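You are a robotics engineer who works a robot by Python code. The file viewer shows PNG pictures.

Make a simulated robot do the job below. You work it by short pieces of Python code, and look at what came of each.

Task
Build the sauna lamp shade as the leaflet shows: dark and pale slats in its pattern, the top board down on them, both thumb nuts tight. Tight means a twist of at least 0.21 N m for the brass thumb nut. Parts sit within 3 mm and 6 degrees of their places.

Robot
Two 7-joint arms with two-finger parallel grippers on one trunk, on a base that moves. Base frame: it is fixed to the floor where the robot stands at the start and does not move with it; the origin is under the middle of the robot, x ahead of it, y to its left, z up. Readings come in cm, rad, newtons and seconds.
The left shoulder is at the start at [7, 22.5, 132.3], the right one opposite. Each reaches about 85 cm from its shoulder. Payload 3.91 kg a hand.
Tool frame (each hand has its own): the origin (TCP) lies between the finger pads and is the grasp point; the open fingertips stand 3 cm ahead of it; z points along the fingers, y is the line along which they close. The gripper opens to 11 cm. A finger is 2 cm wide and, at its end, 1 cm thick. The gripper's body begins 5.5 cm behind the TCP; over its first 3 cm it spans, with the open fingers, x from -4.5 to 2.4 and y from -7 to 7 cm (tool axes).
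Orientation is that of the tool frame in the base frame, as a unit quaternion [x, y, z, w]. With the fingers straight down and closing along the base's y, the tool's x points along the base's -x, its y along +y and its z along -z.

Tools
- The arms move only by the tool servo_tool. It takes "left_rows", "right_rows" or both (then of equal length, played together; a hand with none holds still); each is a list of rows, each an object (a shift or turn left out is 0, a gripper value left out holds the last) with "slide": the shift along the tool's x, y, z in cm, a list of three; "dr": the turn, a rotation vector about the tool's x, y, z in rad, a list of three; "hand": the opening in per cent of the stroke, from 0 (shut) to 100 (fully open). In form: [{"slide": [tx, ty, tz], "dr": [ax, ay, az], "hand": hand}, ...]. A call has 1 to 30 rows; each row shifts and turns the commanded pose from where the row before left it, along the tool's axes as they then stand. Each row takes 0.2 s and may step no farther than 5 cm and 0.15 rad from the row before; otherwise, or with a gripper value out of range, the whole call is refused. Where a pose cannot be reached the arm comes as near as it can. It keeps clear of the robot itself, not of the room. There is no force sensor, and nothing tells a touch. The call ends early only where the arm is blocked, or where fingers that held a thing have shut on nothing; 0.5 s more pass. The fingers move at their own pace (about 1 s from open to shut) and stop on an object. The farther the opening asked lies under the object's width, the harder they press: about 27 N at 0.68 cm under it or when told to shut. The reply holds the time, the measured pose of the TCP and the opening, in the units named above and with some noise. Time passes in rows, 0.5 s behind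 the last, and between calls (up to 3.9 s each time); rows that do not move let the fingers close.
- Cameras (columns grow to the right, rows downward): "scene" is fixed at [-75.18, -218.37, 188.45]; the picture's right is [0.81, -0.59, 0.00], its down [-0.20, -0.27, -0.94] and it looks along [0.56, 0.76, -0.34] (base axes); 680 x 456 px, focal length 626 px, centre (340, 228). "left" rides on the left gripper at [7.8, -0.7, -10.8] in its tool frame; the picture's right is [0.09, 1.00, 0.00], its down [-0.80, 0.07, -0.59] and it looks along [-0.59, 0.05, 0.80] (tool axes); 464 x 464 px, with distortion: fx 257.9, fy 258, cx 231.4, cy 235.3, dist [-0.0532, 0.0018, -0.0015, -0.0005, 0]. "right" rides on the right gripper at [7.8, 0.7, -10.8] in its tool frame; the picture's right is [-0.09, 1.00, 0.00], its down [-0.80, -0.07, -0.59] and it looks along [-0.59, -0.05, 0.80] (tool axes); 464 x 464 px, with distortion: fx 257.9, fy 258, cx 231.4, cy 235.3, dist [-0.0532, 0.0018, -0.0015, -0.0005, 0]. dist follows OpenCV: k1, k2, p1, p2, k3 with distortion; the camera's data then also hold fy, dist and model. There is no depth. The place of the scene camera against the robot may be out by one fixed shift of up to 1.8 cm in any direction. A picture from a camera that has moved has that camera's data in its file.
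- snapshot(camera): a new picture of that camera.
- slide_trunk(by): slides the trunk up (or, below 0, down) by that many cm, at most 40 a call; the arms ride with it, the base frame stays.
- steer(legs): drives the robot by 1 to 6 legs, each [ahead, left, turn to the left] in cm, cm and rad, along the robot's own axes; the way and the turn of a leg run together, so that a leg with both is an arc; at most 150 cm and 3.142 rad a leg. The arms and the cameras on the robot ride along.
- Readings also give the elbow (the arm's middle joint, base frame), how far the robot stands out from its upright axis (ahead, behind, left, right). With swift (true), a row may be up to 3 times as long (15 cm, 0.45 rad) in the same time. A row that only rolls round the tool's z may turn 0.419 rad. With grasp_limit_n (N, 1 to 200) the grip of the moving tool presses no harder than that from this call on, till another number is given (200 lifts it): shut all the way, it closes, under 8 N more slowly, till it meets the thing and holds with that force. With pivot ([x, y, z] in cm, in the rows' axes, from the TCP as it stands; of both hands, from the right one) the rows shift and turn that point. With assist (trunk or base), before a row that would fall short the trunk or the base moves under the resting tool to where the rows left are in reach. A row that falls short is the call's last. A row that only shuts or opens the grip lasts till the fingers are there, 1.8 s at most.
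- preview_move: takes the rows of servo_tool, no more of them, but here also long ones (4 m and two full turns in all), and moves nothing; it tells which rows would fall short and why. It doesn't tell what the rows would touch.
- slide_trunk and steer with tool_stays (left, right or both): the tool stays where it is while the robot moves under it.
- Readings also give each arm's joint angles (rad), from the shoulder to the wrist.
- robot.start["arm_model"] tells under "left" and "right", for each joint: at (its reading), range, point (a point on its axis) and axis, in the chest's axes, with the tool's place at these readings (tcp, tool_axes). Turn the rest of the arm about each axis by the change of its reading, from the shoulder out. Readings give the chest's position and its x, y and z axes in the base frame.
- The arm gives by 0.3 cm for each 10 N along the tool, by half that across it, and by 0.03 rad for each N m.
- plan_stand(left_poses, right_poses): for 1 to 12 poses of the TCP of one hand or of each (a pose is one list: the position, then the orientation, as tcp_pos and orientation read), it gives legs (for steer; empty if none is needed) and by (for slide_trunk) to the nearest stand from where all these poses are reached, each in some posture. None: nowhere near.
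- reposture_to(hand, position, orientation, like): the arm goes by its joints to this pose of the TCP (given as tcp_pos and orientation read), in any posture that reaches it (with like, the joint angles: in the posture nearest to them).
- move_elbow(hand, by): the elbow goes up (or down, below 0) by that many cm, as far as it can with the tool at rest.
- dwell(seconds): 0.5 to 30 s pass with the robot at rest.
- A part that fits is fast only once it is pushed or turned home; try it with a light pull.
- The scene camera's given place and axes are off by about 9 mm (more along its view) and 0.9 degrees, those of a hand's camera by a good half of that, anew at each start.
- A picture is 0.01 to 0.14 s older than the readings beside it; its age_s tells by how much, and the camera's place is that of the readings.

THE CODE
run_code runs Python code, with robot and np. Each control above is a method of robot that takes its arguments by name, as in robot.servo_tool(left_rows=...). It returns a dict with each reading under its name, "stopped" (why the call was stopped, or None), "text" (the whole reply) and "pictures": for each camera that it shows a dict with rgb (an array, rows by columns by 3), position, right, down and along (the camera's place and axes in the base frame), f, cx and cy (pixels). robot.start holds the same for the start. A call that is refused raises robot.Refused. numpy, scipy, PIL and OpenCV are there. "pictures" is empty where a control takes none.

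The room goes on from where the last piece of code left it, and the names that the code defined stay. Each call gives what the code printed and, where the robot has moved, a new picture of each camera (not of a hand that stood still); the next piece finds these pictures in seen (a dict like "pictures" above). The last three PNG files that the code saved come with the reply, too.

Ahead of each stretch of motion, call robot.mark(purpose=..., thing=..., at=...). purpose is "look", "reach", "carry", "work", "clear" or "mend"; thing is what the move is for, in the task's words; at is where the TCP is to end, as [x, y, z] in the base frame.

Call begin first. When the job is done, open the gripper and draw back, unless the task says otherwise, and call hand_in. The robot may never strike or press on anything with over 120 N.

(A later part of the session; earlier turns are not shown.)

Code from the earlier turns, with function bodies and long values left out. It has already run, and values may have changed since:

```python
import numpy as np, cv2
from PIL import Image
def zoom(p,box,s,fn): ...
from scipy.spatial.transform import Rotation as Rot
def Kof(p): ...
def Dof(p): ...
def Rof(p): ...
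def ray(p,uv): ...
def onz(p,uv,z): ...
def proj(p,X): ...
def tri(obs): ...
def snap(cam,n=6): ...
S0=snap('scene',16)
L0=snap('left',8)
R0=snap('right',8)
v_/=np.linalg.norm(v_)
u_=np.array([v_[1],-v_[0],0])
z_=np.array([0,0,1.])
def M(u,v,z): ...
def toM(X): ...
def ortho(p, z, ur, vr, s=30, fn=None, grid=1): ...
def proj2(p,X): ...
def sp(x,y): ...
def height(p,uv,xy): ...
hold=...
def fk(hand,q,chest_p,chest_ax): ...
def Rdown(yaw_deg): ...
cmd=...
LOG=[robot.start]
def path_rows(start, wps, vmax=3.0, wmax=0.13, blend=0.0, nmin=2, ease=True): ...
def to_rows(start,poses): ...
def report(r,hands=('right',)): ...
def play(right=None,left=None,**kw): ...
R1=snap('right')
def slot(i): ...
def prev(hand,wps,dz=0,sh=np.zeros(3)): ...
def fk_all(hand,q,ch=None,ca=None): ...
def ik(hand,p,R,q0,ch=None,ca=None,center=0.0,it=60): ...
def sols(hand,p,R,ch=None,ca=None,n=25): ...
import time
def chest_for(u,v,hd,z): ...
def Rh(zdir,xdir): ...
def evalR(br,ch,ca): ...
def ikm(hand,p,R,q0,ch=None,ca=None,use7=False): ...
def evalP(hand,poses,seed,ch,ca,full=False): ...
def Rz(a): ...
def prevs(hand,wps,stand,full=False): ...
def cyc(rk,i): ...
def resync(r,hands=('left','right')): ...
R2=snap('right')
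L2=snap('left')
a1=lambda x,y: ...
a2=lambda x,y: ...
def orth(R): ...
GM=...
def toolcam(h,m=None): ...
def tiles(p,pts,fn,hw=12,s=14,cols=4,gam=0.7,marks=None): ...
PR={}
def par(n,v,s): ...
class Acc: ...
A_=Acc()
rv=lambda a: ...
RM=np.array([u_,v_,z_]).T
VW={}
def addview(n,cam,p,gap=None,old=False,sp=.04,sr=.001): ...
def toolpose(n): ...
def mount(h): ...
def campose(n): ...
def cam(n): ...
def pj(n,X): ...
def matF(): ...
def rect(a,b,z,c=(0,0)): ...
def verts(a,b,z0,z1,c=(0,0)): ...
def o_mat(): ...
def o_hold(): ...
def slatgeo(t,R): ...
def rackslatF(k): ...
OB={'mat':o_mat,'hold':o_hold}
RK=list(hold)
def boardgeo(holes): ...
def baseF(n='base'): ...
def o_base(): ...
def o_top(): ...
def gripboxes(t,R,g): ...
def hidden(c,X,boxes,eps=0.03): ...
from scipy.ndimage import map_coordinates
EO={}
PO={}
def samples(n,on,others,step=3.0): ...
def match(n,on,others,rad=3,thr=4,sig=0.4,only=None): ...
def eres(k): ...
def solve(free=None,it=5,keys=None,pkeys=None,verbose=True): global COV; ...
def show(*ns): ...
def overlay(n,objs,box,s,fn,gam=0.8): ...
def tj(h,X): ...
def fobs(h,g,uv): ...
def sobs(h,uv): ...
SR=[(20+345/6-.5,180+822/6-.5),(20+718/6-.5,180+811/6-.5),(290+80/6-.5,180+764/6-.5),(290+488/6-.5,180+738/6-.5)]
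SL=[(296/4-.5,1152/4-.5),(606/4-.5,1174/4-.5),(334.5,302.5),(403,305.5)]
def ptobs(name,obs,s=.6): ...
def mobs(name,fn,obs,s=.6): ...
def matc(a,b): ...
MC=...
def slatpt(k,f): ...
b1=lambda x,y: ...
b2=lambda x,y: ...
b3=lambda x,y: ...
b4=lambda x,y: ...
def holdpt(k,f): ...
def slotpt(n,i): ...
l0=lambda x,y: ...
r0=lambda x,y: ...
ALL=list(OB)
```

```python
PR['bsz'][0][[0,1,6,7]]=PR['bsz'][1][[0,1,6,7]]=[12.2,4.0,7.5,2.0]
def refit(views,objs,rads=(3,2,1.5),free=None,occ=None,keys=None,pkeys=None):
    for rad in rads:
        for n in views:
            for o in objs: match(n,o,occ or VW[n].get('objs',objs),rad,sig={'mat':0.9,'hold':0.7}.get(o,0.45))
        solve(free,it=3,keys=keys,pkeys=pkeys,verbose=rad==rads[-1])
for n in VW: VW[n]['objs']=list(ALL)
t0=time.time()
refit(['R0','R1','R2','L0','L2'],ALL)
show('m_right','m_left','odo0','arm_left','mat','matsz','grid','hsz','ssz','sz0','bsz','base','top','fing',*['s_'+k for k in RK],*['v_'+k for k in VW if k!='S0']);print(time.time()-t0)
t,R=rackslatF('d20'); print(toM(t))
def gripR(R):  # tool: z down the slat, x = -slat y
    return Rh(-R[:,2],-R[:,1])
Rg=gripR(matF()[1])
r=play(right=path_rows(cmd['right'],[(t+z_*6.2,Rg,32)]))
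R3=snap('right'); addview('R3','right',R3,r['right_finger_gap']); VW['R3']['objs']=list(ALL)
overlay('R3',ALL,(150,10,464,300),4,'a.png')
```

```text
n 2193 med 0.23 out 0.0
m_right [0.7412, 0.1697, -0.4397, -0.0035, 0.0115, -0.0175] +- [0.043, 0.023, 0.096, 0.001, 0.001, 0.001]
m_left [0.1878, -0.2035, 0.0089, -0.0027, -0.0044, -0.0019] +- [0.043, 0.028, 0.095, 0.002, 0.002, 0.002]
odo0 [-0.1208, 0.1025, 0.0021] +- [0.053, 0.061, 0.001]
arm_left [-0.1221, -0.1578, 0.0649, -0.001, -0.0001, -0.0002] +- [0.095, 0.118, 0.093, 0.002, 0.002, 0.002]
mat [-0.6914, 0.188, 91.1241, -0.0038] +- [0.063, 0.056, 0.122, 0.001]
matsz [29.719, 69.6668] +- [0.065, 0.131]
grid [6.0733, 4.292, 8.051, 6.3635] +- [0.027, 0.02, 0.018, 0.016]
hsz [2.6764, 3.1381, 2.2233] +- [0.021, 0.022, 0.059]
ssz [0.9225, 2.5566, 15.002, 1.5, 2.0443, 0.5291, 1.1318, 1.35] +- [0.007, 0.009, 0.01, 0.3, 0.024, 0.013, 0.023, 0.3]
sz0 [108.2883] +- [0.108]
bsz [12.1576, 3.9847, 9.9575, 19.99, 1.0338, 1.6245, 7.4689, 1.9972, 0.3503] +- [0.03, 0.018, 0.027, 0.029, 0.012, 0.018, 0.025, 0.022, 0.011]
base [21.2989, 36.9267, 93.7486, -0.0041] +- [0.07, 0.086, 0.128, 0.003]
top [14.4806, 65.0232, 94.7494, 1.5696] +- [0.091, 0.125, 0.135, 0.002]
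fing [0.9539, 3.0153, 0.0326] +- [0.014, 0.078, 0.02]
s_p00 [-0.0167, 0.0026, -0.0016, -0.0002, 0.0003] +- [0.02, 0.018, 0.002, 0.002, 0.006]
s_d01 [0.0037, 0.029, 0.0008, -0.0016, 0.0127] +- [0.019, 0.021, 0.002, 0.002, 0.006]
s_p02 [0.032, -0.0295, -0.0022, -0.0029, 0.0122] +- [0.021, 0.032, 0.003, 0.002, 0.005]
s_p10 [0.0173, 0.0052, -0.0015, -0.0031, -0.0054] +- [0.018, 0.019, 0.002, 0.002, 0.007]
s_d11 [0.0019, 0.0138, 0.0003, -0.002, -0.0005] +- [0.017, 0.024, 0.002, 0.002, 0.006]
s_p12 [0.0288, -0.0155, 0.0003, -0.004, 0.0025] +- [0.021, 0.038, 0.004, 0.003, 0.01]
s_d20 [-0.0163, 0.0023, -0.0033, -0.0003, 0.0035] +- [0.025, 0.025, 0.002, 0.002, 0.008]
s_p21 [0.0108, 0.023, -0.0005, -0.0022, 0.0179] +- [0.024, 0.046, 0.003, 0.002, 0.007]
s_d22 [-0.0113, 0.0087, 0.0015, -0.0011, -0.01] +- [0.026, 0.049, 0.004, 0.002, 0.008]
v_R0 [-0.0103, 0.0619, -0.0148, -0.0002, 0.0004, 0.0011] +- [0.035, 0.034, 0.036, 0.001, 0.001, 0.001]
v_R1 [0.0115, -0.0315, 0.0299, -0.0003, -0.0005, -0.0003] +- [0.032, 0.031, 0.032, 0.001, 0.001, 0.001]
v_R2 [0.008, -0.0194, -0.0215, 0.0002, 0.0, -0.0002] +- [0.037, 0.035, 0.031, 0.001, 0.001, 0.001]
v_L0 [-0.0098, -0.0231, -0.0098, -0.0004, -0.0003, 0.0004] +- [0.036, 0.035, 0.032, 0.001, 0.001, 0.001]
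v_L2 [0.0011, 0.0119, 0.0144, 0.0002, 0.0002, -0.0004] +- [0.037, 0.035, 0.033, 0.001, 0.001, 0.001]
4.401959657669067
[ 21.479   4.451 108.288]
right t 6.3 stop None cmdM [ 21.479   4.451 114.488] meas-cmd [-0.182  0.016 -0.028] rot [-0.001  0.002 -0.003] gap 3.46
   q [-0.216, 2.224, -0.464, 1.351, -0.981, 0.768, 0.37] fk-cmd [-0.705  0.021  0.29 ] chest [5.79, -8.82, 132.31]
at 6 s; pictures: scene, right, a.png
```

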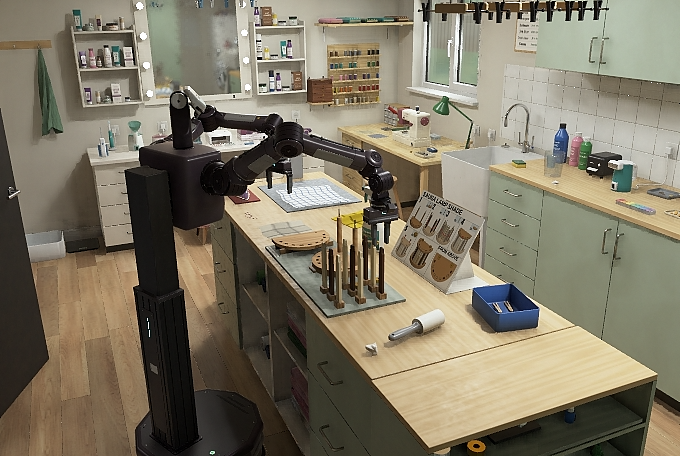

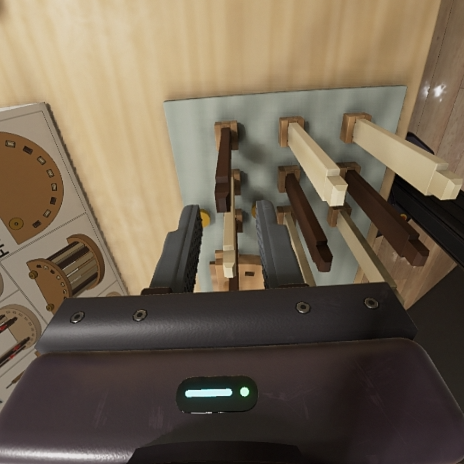

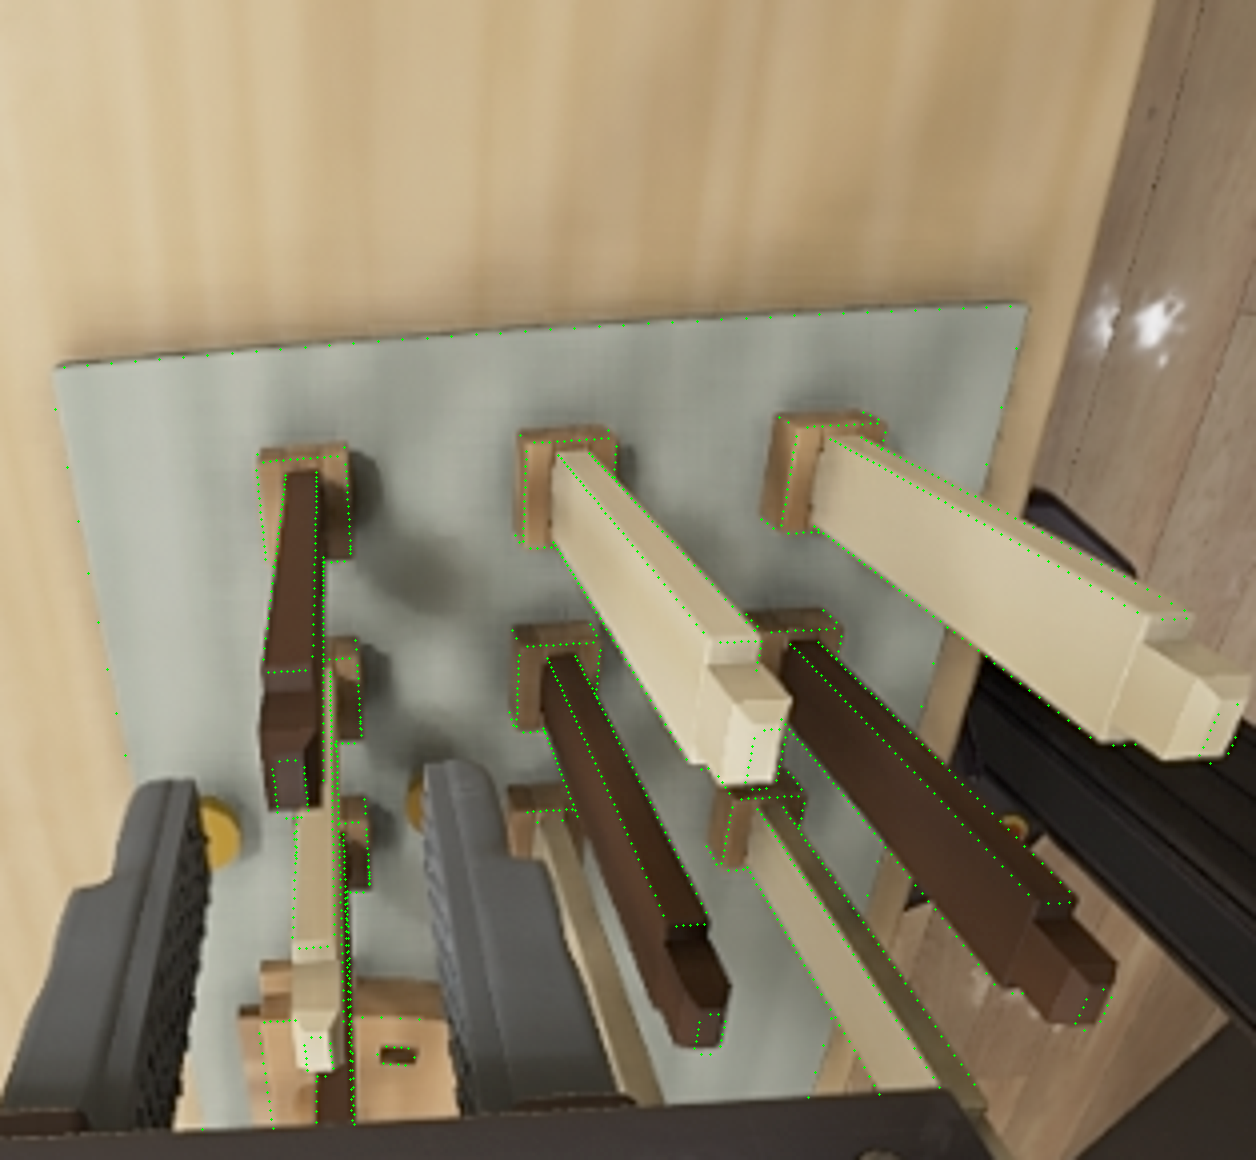

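```python
refit(['R3'],ALL,rads=(2,1.5)); show('m_right','v_R3','sz0','base','ssz')
def sync(n):
    h=VW[n]['cam']; t,R=toolpose(n)
    print('true-cmd',toM(t)-toM(cmd[h][0]),'rot(M)',RM.T@Rot.from_matrix(R@cmd[h][1].T).as_rotvec(),'true-meas',toM(t)-toM(LOG[-1][h+'_tcp_pos']))
    cmd[h][0],cmd[h][1]=t,R
sync('R3')
t,R=rackslatF('d20'); Rg=gripR(matF()[1]); print(toM(t))
ps=path_rows(cmd['right'],[(t,Rg,32)],vmax=2.5)
ps+=[(t,Rg,0.)]
r=play(right=ps)
R4=snap('right'); addview('R4','right',R4,r['right_finger_gap']); VW['R4']['objs']=list(ALL)
overlay('R4',ALL,(130,60,430,320),4,'a.png')
sync('R4')
```

```text
n 2905 med 0.22 out 0.0
m_right [0.7249, 0.1697, -0.4565, -0.0036, 0.013, -0.0172] +- [0.042, 0.021, 0.095, 0.001, 0.001, 0.001]
v_R3 [0.0023, 0.0179, 0.068, -0.0012, -0.0009, -0.001] +- [0.028, 0.028, 0.025, 0.001, 0.001, 0.001]
sz0 [108.2188] +- [0.104]
base [21.2477, 36.8877, 93.7121, -0.0042] +- [0.062, 0.082, 0.123, 0.002]
ssz [0.9254, 2.5595, 15.002, 1.5, 2.0425, 0.5212, 1.1212, 1.35] +- [0.005, 0.008, 0.01, 0.3, 0.019, 0.01, 0.018, 0.3]
true-cmd [-0.409  0.034  0.067] rot(M) [-0.    -0.     0.001] true-meas [-0.227  0.018  0.095]
[ 21.481   4.429 108.219]
right t 8.4 stop None cmdM [ 21.481   4.429 108.219] meas-cmd [ 0.347 -0.051 -0.119] rot [-0.003  0.    -0.   ] gap 0.95
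   q [-0.339, 2.112, -0.398, 1.326, -0.906, 0.67, 0.412] fk-cmd [-0.126  0.035  0.013] chest [5.8, -8.85, 132.31]
true-cmd [ 0.28   0.062 -0.117] rot(M) [0.002 0.003 0.   ] true-meas [-0.067  0.113  0.001]
at 8 s; pictures: scene, right, a.png
```

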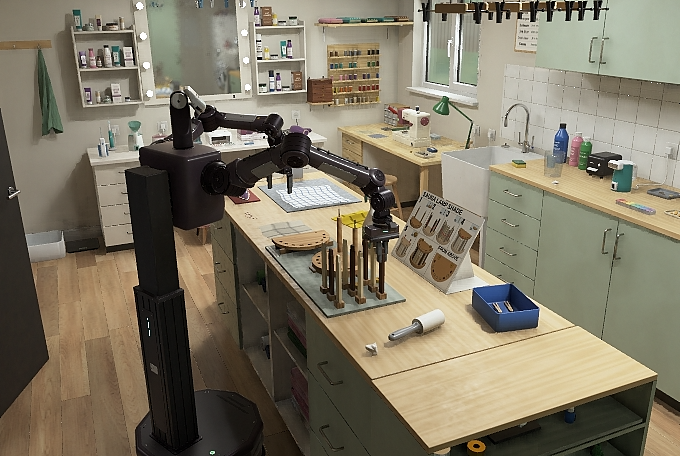

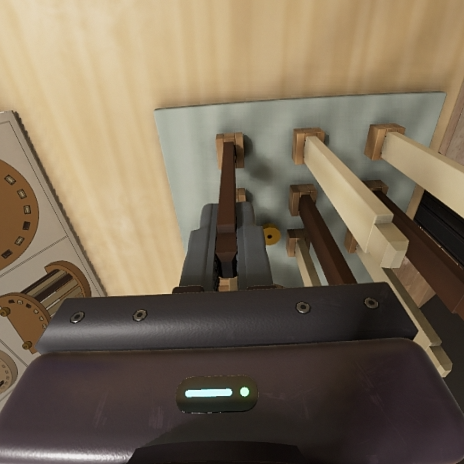

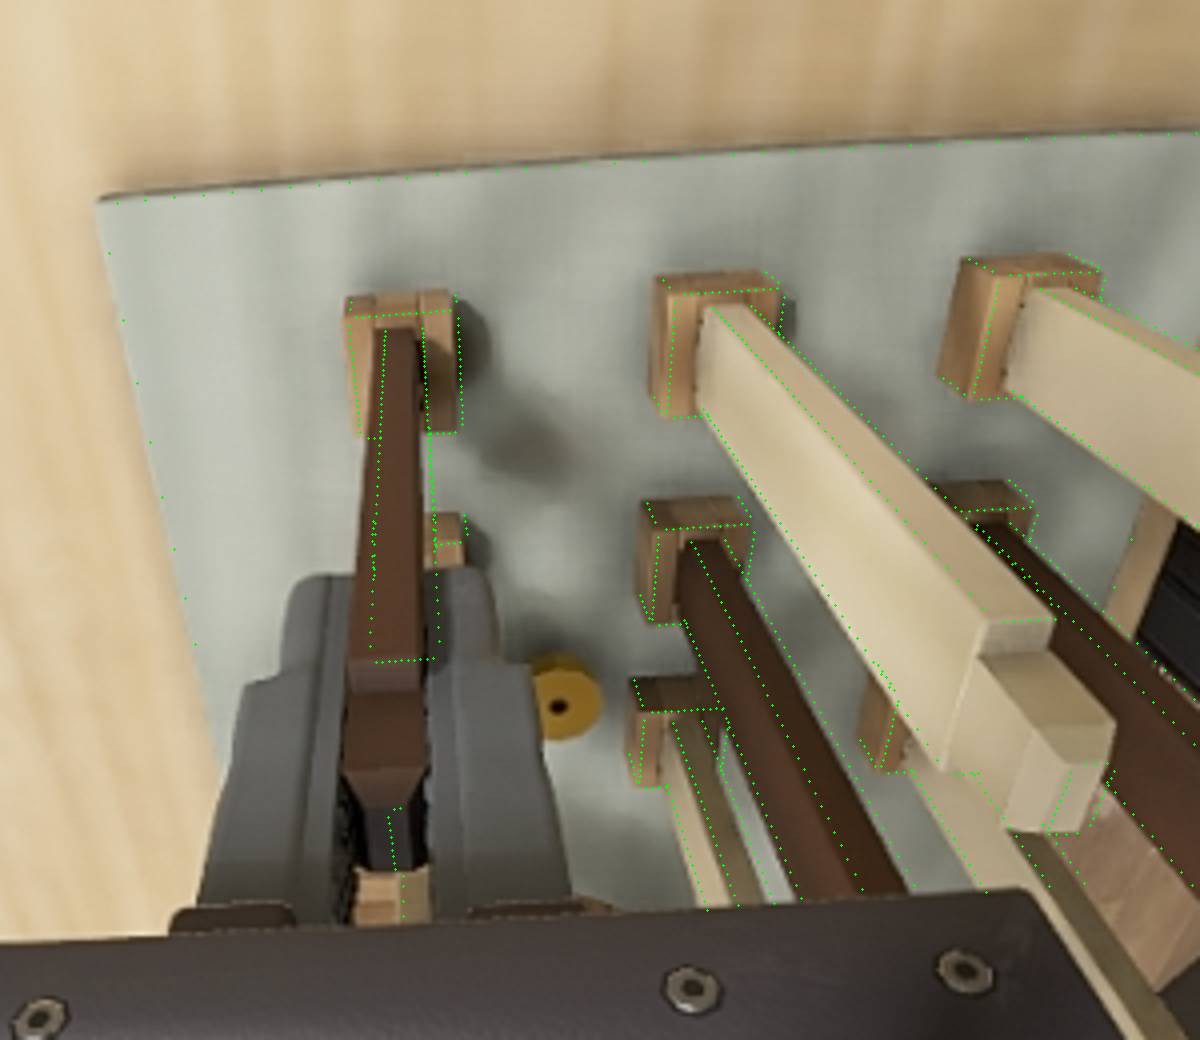

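```python
VW['R4']['objs']=list(ALL)
refit(['R4'],[o for o in ALL if o!='d20'],rads=(2,1.5))
for n in ['R0','R1','R2','R3','R4']: print(n,toM(toolpose(n)[0]),toM(VW[n]['t']),PR['v_'+n][0])
print([toM(l['right_tcp_pos']) for l in LOG])
STAT=[o for o in ALL if o!='d20']
p0=cmd['right'][0].copy(); t,R=rackslatF('d20')
def slotF(i):
    t,R=baseF(); b=A_['bsz']; Q=R@rv([0,0,-np.radians(b[3]*(5-i))]); return t+Q@[-b[2],0,0],Q
robot.mark(purpose='carry',thing='dark slat',at=(slotF(1)[0]+z_*15).tolist())
ps=path_rows(cmd['right'],[(t+z_*1.5,Rg),(t+z_*4.2,Rg),(M(17.6,8.0,113.3),Rz(-4)@Rg),(M(17.5,27,113.3),Rz(-40)@Rg)],blend=1.5)
r=play(right=ps)
R5=snap('right'); addview('R5','right',R5,r['right_finger_gap'])
TS=np.array([[0,-1,0],[-1,0,0],[0,0,-1.]])   # slat axes in tool
def heldT(k):
    h=A_['h_'+k]; return h[:3].copy(), rv(h[3:])@TS
def heldF(k,n):
    t,R=toolpose(n); a,B=heldT(k); return t+R@a,R@B
def addheld(k,n):
    OB['H'+n]=lambda: slatgeo(*heldF(k,n)); return 'H'+n
tt,RR=toolpose('R4'); a=RR.T@(t-tt); print(a, Rot.from_matrix(RR.T@R@TS.T).as_rotvec())
par('h_d20',[a[0],0,a[2],0,Rot.from_matrix(RR.T@R@TS.T).as_rotvec()[1],0],[.06,.05,.06,.02,.01,.01])
PR['ssz'][2][2]=0.15
h5=addheld('d20','R5'); VW['R5']['objs']=STAT+[h5]
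overlay('R5',VW['R5']['objs'],(100,40,400,300),4,'a.png')
```

```text
n 3482 med 0.23 out 0.0
R0 [ -8.733  -5.737 114.858] [ -8.675  -5.929 114.871] [-0.013  0.062 -0.013 -0.     0.     0.001]
R1 [  4.18    2.517 118.14 ] [  4.202   2.397 118.132] [ 0.016 -0.041  0.008  0.    -0.001 -0.001]
R2 [ 21.862   7.02  117.935] [ 21.806   7.059 117.995] [ 0.046 -0.05  -0.06   0.001  0.     0.   ]
R3 [ 21.107   4.47  114.563] [ 21.072   4.467 114.487] [ 0.035 -0.005  0.075 -0.001 -0.001 -0.002]
R4 [ 21.679   4.519 108.086] [ 21.761   4.491 108.101] [-0.074  0.045 -0.015  0.     0.001  0.002]
[array([ -8.727,  -5.791, 114.79 ]), array([  4.286,   2.408, 118.08 ]), array([ 21.865,   7.026, 118.13 ]), array([ 21.297,   4.467, 114.46 ]), array([ 21.828,   4.378, 108.1  ])]
right t 11.1 stop None cmdM [ 17.5  27.  113.3] meas-cmd [ 0.032  0.196 -0.13 ] rot [0.001 0.003 0.005] gap 0.95
   q [-0.26, 2.152, 0.08, 1.869, -1.182, 0.463, 1.628] fk-cmd [-0.391  0.174  0.094] chest [5.85, -8.77, 132.3]
[ 0.087  0.155 -0.115] [ 0.003  0.006 -0.004]
at 11 s; pictures: scene, right, a.png
```

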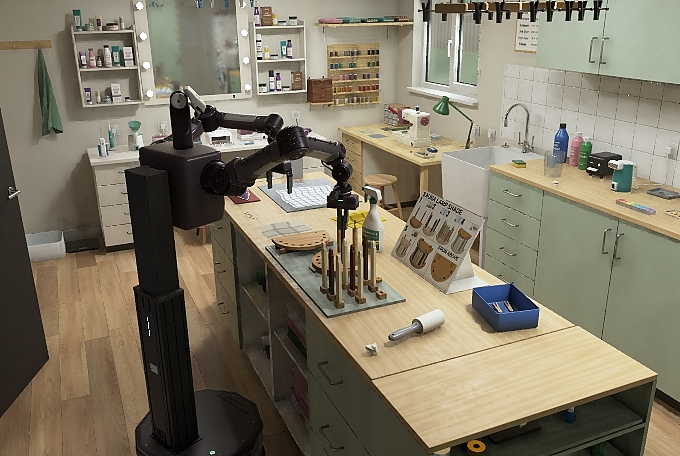

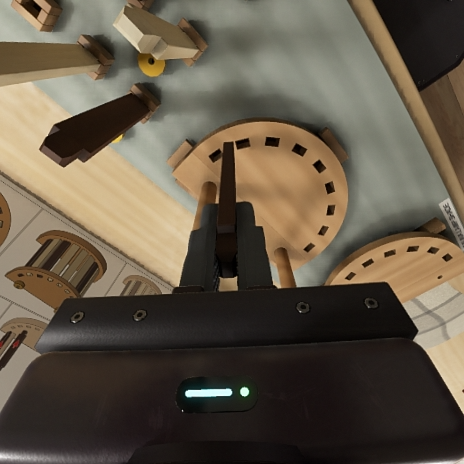

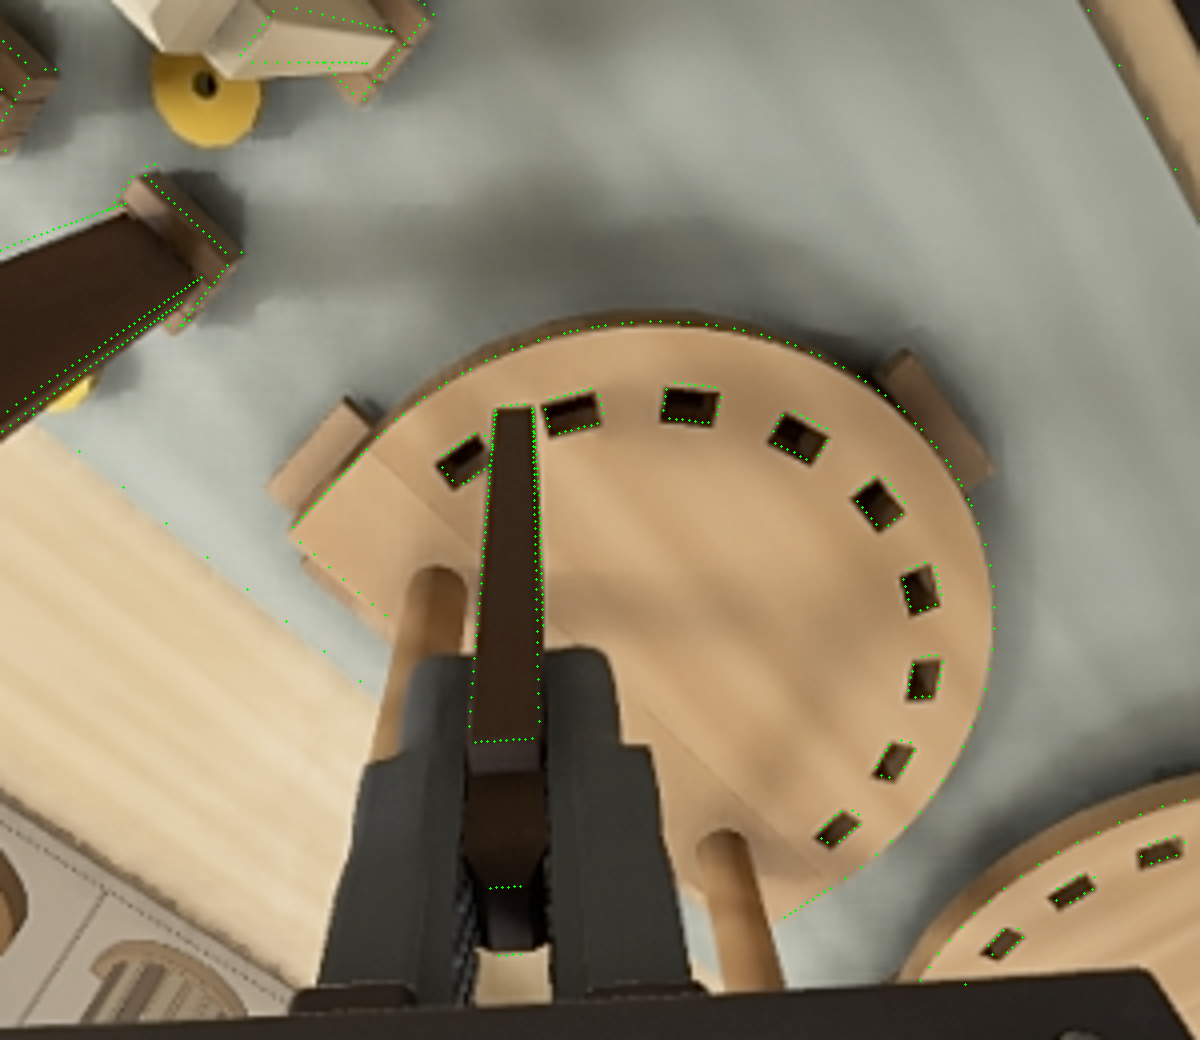

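```python
for n in VW:
    if n!='S0': PR['v_'+n][2][:]=[.07]*3+[.0015]*3
addview.__defaults__=(None,False,.07,.0015)
refit(['R5'],VW['R5']['objs']); show('m_right','v_R5','sz0','base','top','bsz','ssz','h_d20','mat','hsz','grid')
sync('R5')
def place_pose(k,i,dz):
    s,Q=slotF(i); a,B=heldT(k); Rt=Q@B.T; return s+z_*(A_['ssz'][2]+dz)-Rt@a,Rt
p,Rt=place_pose('d20',1,2.9)
ps=path_rows(cmd['right'],[(M(18.2,41,113.2),Rz(10)@Rt),(p+z_*1.0,Rt),(p,Rt)],blend=1.5)
r=play(right=ps)
NV=[5]
def look(held=None,h='right',objs=None,n=5):
    NV[0]+=1; nm=h[0].upper()+str(NV[0]); addview(nm,h,snap(h,n),LOG[-1][h+'_finger_gap'])
    VW[nm]['objs']=list(STAT if objs is None else objs)+([addheld(held,nm)] if held else []); return nm
n=look('d20'); nl=look(h='left'); VW[nl]['objs'].append('H'+n)
overlay(n,VW[n]['objs'],(130,40,330,300),5,'a.png');overlay(nl,VW[nl]['objs'],(0,20,150,200),6,'b.png')
```

```text
n 4039 med 0.23 out 0.0
m_right [0.6987, 0.174, -0.3809, -0.0037, 0.0123, -0.0161] +- [0.04, 0.02, 0.072, 0.001, 0.001, 0.001]
v_R5 [-0.1385, 0.0116, -0.04, 0.0001, -0.0009, 0.0] +- [0.041, 0.047, 0.037, 0.001, 0.001, 0.001]
sz0 [108.1428] +- [0.078]
base [21.3773, 36.9425, 93.6499, -0.006] +- [0.054, 0.067, 0.094, 0.002]
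top [14.6175, 65.1096, 94.6586, 1.5672] +- [0.079, 0.112, 0.094, 0.002]
bsz [12.181, 3.9961, 9.9765, 20.0026, 1.0324, 1.6303, 7.4822, 2.0029, 0.3516] +- [0.025, 0.016, 0.021, 0.022, 0.01, 0.015, 0.022, 0.02, 0.011]
ssz [0.9327, 2.5557, 15.0649, 1.5, 2.0182, 0.5169, 1.1109, 1.35] +- [0.004, 0.006, 0.046, 0.3, 0.015, 0.008, 0.012, 0.3]
h_d20 [0.1295, 0.0182, -0.1256, 0.0002, -0.0012, 0.0084] +- [0.043, 0.013, 0.052, 0.001, 0.003, 0.005]
mat [-0.7086, 0.2196, 90.939, -0.0058] +- [0.058, 0.056, 0.099, 0.001]
hsz [2.707, 3.1449, 2.2018] +- [0.013, 0.014, 0.043]
grid [6.1118, 4.32, 8.0737, 6.3867] +- [0.024, 0.015, 0.017, 0.013]
true-cmd [-0.184  0.173 -0.092] rot(M) [-0.002  0.001 -0.003] true-meas [-0.216 -0.023  0.038]
right t 14.0 stop None cmdM [ 19.836  46.783 111.489] meas-cmd [ 0.317 -0.102 -0.139] rot [-0.002 -0.003 -0.006] gap 0.95
   q [-0.876, 2.461, 0.724, 1.676, -1.15, 0.476, 2.69] fk-cmd [-0.409  0.065  0.081] chest [5.77, -8.54, 132.24]
at 14 s; pictures: scene, right, a.png, b.png
```

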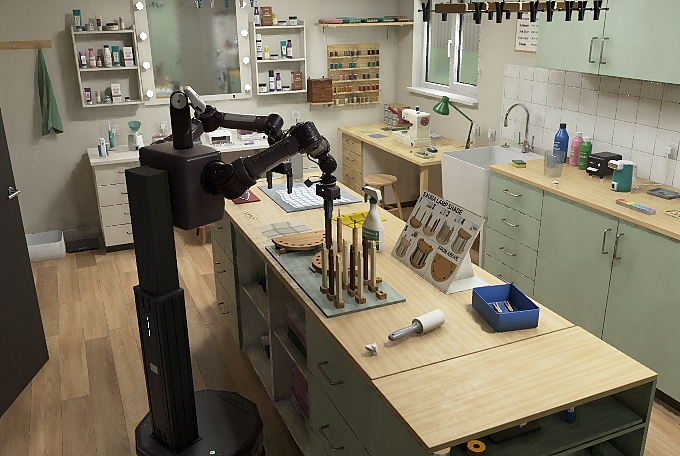

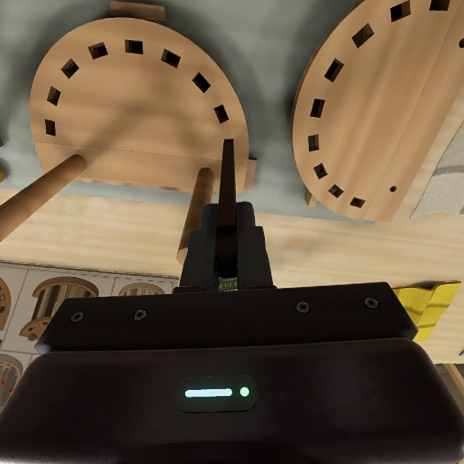

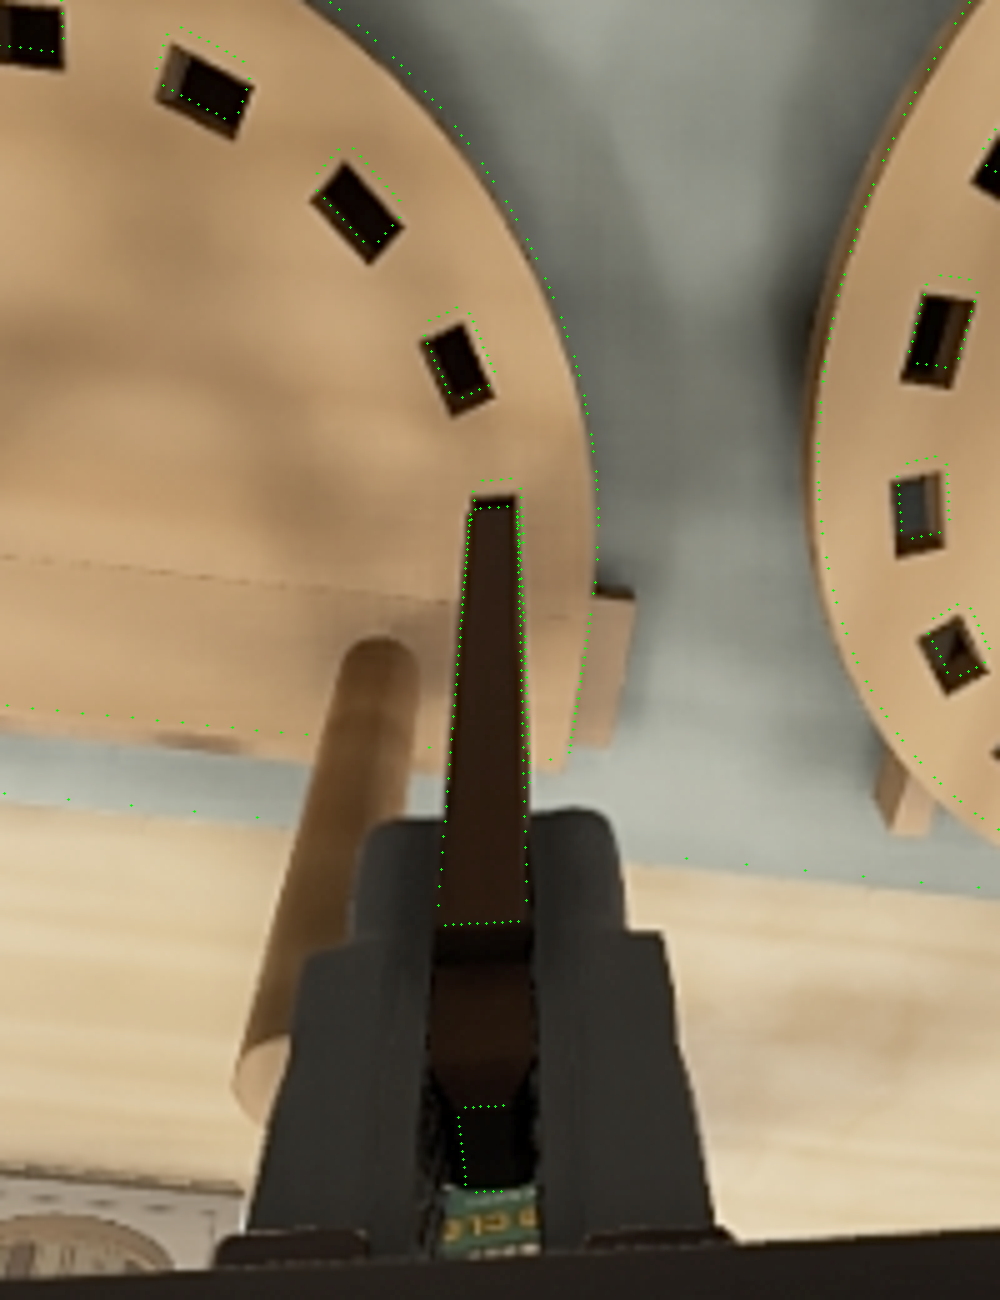

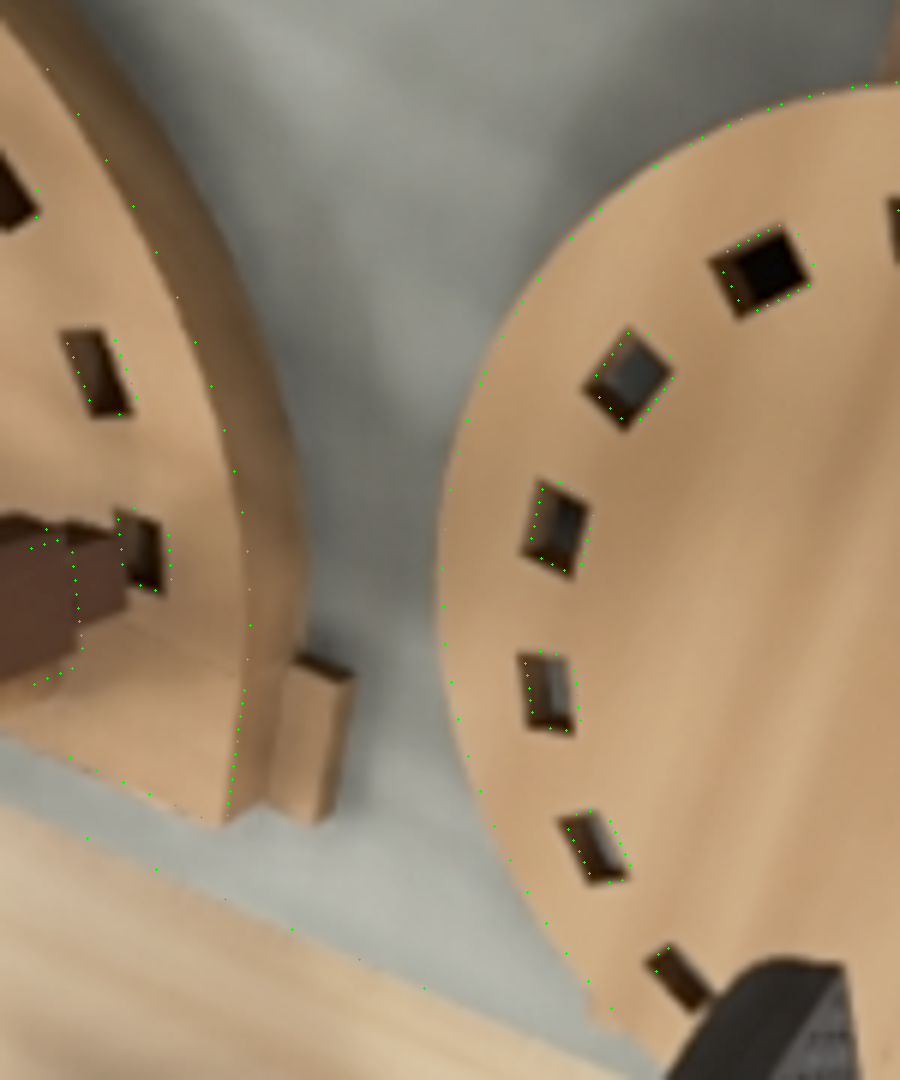

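```python
for k in VW:
    if k!='S0': PR['v_'+k][2][:]=[.12]*3+[.002]*3
addview.__defaults__=(None,False,.12,.002)
def localize(n,rads=(5,3,2),objs=None):
    objs=objs or [o for o in VW[n]['objs'] if o[0]!='H']
    for rad in rads:
        for o in objs: match(n,o,VW[n]['objs'],rad,sig={'mat':0.9,'hold':0.7}.get(o,0.45)*(rad/2 if rad>2 else 1))
        solve(['v_'+n],it=4,keys=[(n,o) for o in objs],pkeys=[],verbose=False)
par('bten',[1.5],.4)
def slatgeo(t,R):
    T,W,Ln,tw,th,tt2,tw2,th1=A_['ssz']
    S=np.vstack([verts(T,W,-Ln,0),rect(T,W,0)[[0,2]],rect(tt2,tw2,th),rect(T,W,-Ln)[[0,2]],verts(T,tw,0,th1)])
    B=[(t+R@[0,0,-Ln/2],R,np.array([T,W,Ln])/2),(t+R@[0,0,th1/2],R,np.array([T,tw,th1])/2),(t+R@[0,0,th/2],R,np.array([tt2,tw2,th])/2),(t+R@[0,0,-Ln-.8],R,np.array([T,tw,1.6])/2)]
    return S@R.T+t,B
localize(n);localize(nl)
def refit_all(rads=(1.5,),views=None,**kw):
    for rad in rads:
        for k in (views or VW):
            if k=='S0': continue
            for o in VW[k]['objs']:
                if (k,o)!=('R4','d20'): match(k,o,VW[k]['objs'],rad,sig={'mat':0.9,'hold':0.7}.get(o,0.45))
        solve(it=3,**kw)
t0=time.time();refit_all((2,1.5));print(time.time()-t0)
show('m_right','sz0','base','top','bsz','ssz','h_d20',*['v_'+k for k in VW if k!='S0'])
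def slaterr(k,n,i):
    t,R=heldF(k,n); s,Q=slotF(i); Ln=A_['ssz'][2]
    print('in slot frame: top',Q.T@(t-s),'bottom shoulder',Q.T@(t-R[:,2]*Ln-s),'rot',Rot.from_matrix(Q.T@R).as_rotvec())
slaterr('d20',n,1)
overlay(n,VW[n]['objs'],(130,40,330,300),5,'a.png');overlay(nl,VW[nl]['objs'],(0,80,60,150),14,'b.png')
```

```text
n 4734 med 0.24 out 0.0
n 4744 med 0.24 out 0.0
5.431719064712524
m_right [0.6919, 0.1785, -0.3469, -0.0036, 0.0118, -0.0155] +- [0.039, 0.02, 0.068, 0.001, 0.001, 0.001]
sz0 [108.0979] +- [0.08]
base [21.4785, 36.9312, 93.6079, -0.0075] +- [0.061, 0.066, 0.093, 0.002]
top [14.7536, 65.1023, 94.6333, 1.5658] +- [0.081, 0.103, 0.093, 0.001]
bsz [12.1758, 3.9913, 9.9713, 20.0071, 1.0421, 1.6421, 7.481, 1.9967, 0.3569] +- [0.024, 0.013, 0.02, 0.015, 0.006, 0.009, 0.019, 0.015, 0.008]
ssz [0.946, 2.5519, 14.9019, 1.6216, 2.0024, 0.5071, 1.1067, 1.3503] +- [0.004, 0.007, 0.05, 0.012, 0.015, 0.008, 0.012, 0.3]
h_d20 [0.1346, 0.018, -0.1314, 0.0011, -0.0007, 0.0112] +- [0.038, 0.012, 0.052, 0.001, 0.003, 0.004]
v_R0 [-0.0513, 0.1663, -0.027, -0.0004, 0.0006, 0.0005] +- [0.084, 0.077, 0.079, 0.001, 0.002, 0.001]
v_R1 [0.0536, -0.0422, 0.0341, 0.0004, 0.0004, -0.0005] +- [0.075, 0.072, 0.053, 0.001, 0.001, 0.001]
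v_R2 [0.1498, -0.1111, -0.0625, 0.0007, 0.0005, -0.0009] +- [0.054, 0.057, 0.049, 0.001, 0.001, 0.001]
v_L0 [-0.0283, -0.0404, -0.0213, -0.0005, -0.0006, 0.0007] +- [0.088, 0.088, 0.07, 0.001, 0.002, 0.001]
v_L2 [0.0881, -0.0756, 0.0249, 0.0001, 0.0004, -0.0015] +- [0.075, 0.074, 0.07, 0.002, 0.002, 0.001]
v_R3 [0.1276, -0.0579, 0.0713, -0.0024, -0.002, -0.0026] +- [0.055, 0.059, 0.048, 0.001, 0.001, 0.001]
v_R4 [0.0258, -0.0024, -0.0364, -0.0001, 0.0009, 0.0014] +- [0.055, 0.059, 0.05, 0.001, 0.001, 0.001]
v_R5 [-0.0741, -0.0244, -0.0613, 0.0003, -0.0013, -0.0007] +- [0.052, 0.056, 0.048, 0.001, 0.001, 0.001]
v_R6 [-0.2434, 0.0986, 0.0183, -0.0015, -0.0004, 0.0027] +- [0.065, 0.075, 0.053, 0.001, 0.001, 0.001]
v_L7 [-0.0429, 0.0876, 0.0464, -0.0001, -0.0003, -0.0007] +- [0.075, 0.074, 0.07, 0.002, 0.002, 0.001]
in slot frame: top [-0.01  -0.134 18.002] bottom shoulder [-0.053 -0.112  3.1  ] rot [0.001 0.003 0.006]
at 14 s; pictures: a.png, b.png
```

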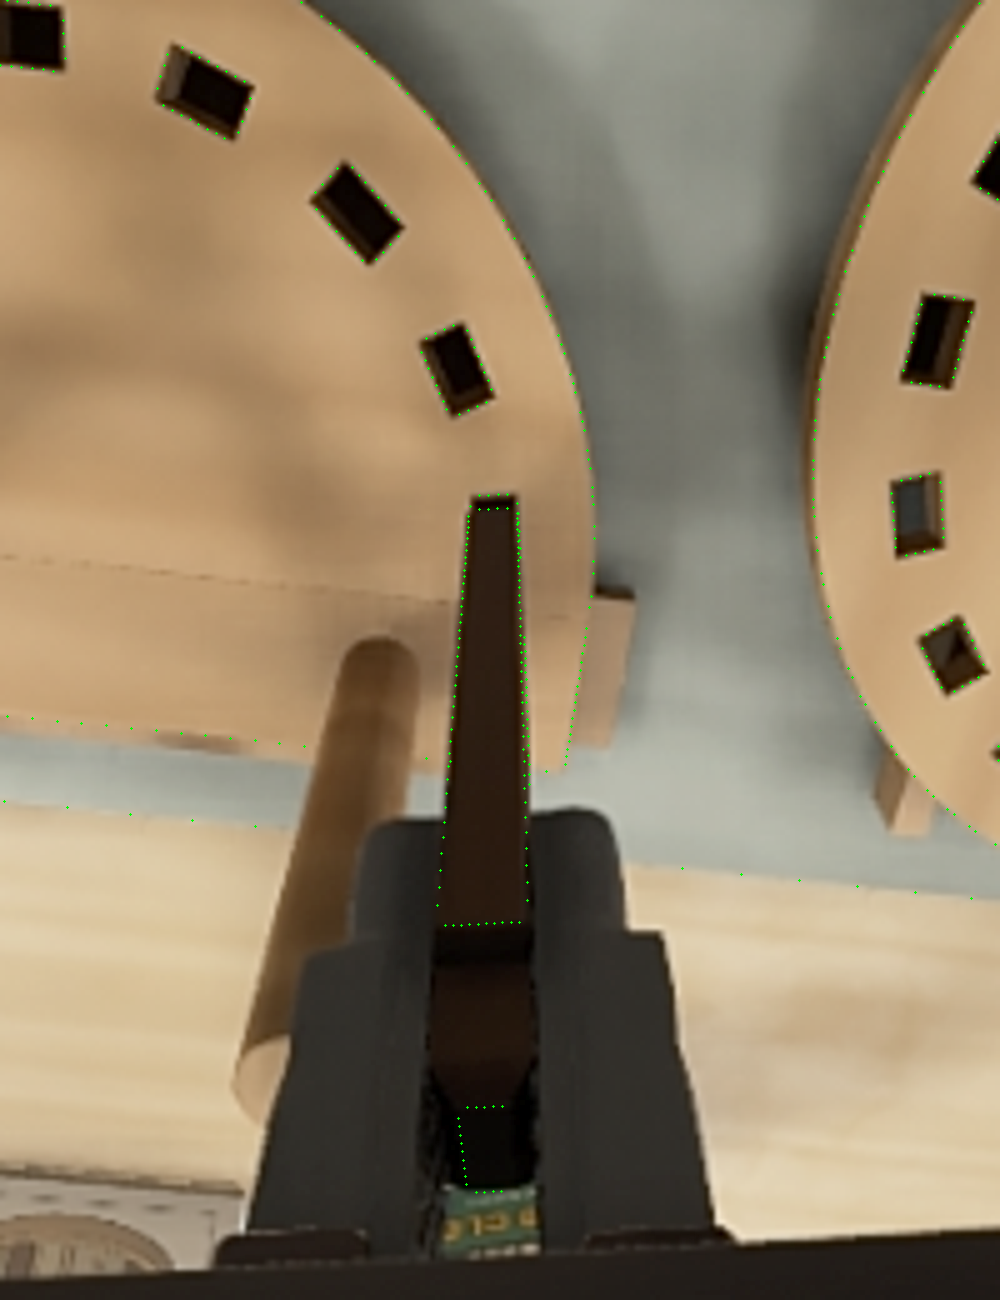

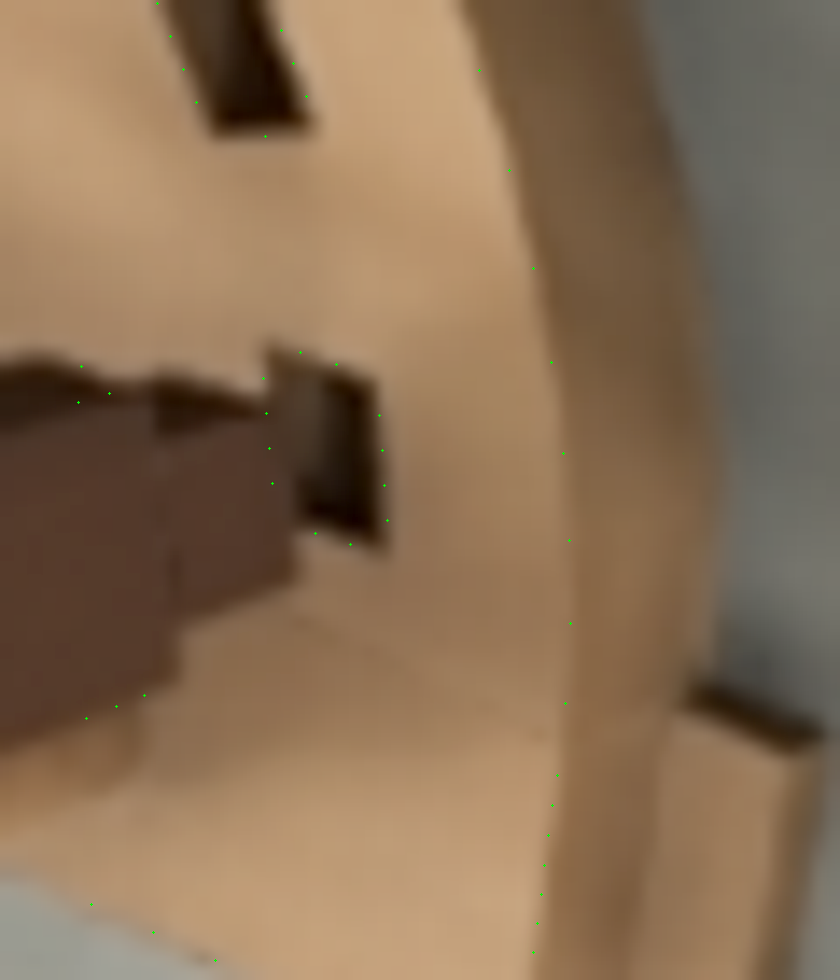

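```python
def planeview(n,o,ex,ey,xr,yr,s,gam=0.6):
    xs=np.arange(xr[0],xr[1],1/s); ys=np.arange(yr[1],yr[0],-1/s); X,Y=np.meshgrid(xs,ys)
    uv=pj(n,(o+X[...,None]*ex+Y[...,None]*ey).reshape(-1,3)).reshape(X.shape+(2,)).astype(np.float32)
    im=cv2.remap(VW[n]['p']['flt'],uv[...,0],uv[...,1],cv2.INTER_CUBIC); im=(255*(np.clip(im,0,255)/255.)**gam).astype(np.uint8).copy()
    for x in np.arange(np.ceil(xr[0]),xr[1]):
        for y in np.arange(np.ceil(yr[0]),yr[1]): cv2.drawMarker(im,(int((x-xr[0])*s),int((yr[1]-y)*s)),(0,255,255),0,5)
        cv2.putText(im,'%g'%x,(int((x-xr[0])*s)-5,14),0,.5,(255,255,0),1)
    for y in np.arange(np.ceil(yr[0]),yr[1]): cv2.putText(im,'%g'%y,(2,int((yr[1]-y)*s)+4),0,.5,(255,255,0),1)
    return im
t,R=heldF('d20',n); o=t-R[:,2]*A_['ssz'][2]-R[:,0]*.47
Image.fromarray(planeview(nl,o,R[:,1],R[:,2],(-3,3),(-4.5,2),130)).save('a.png')
zoom(VW[n]['p'],(30,25,240,150),6,'b.png');zoom(R5,(0,0,200,150),6,'c.png')
```

```text
at 14 s; pictures: a.png, b.png, c.png
```

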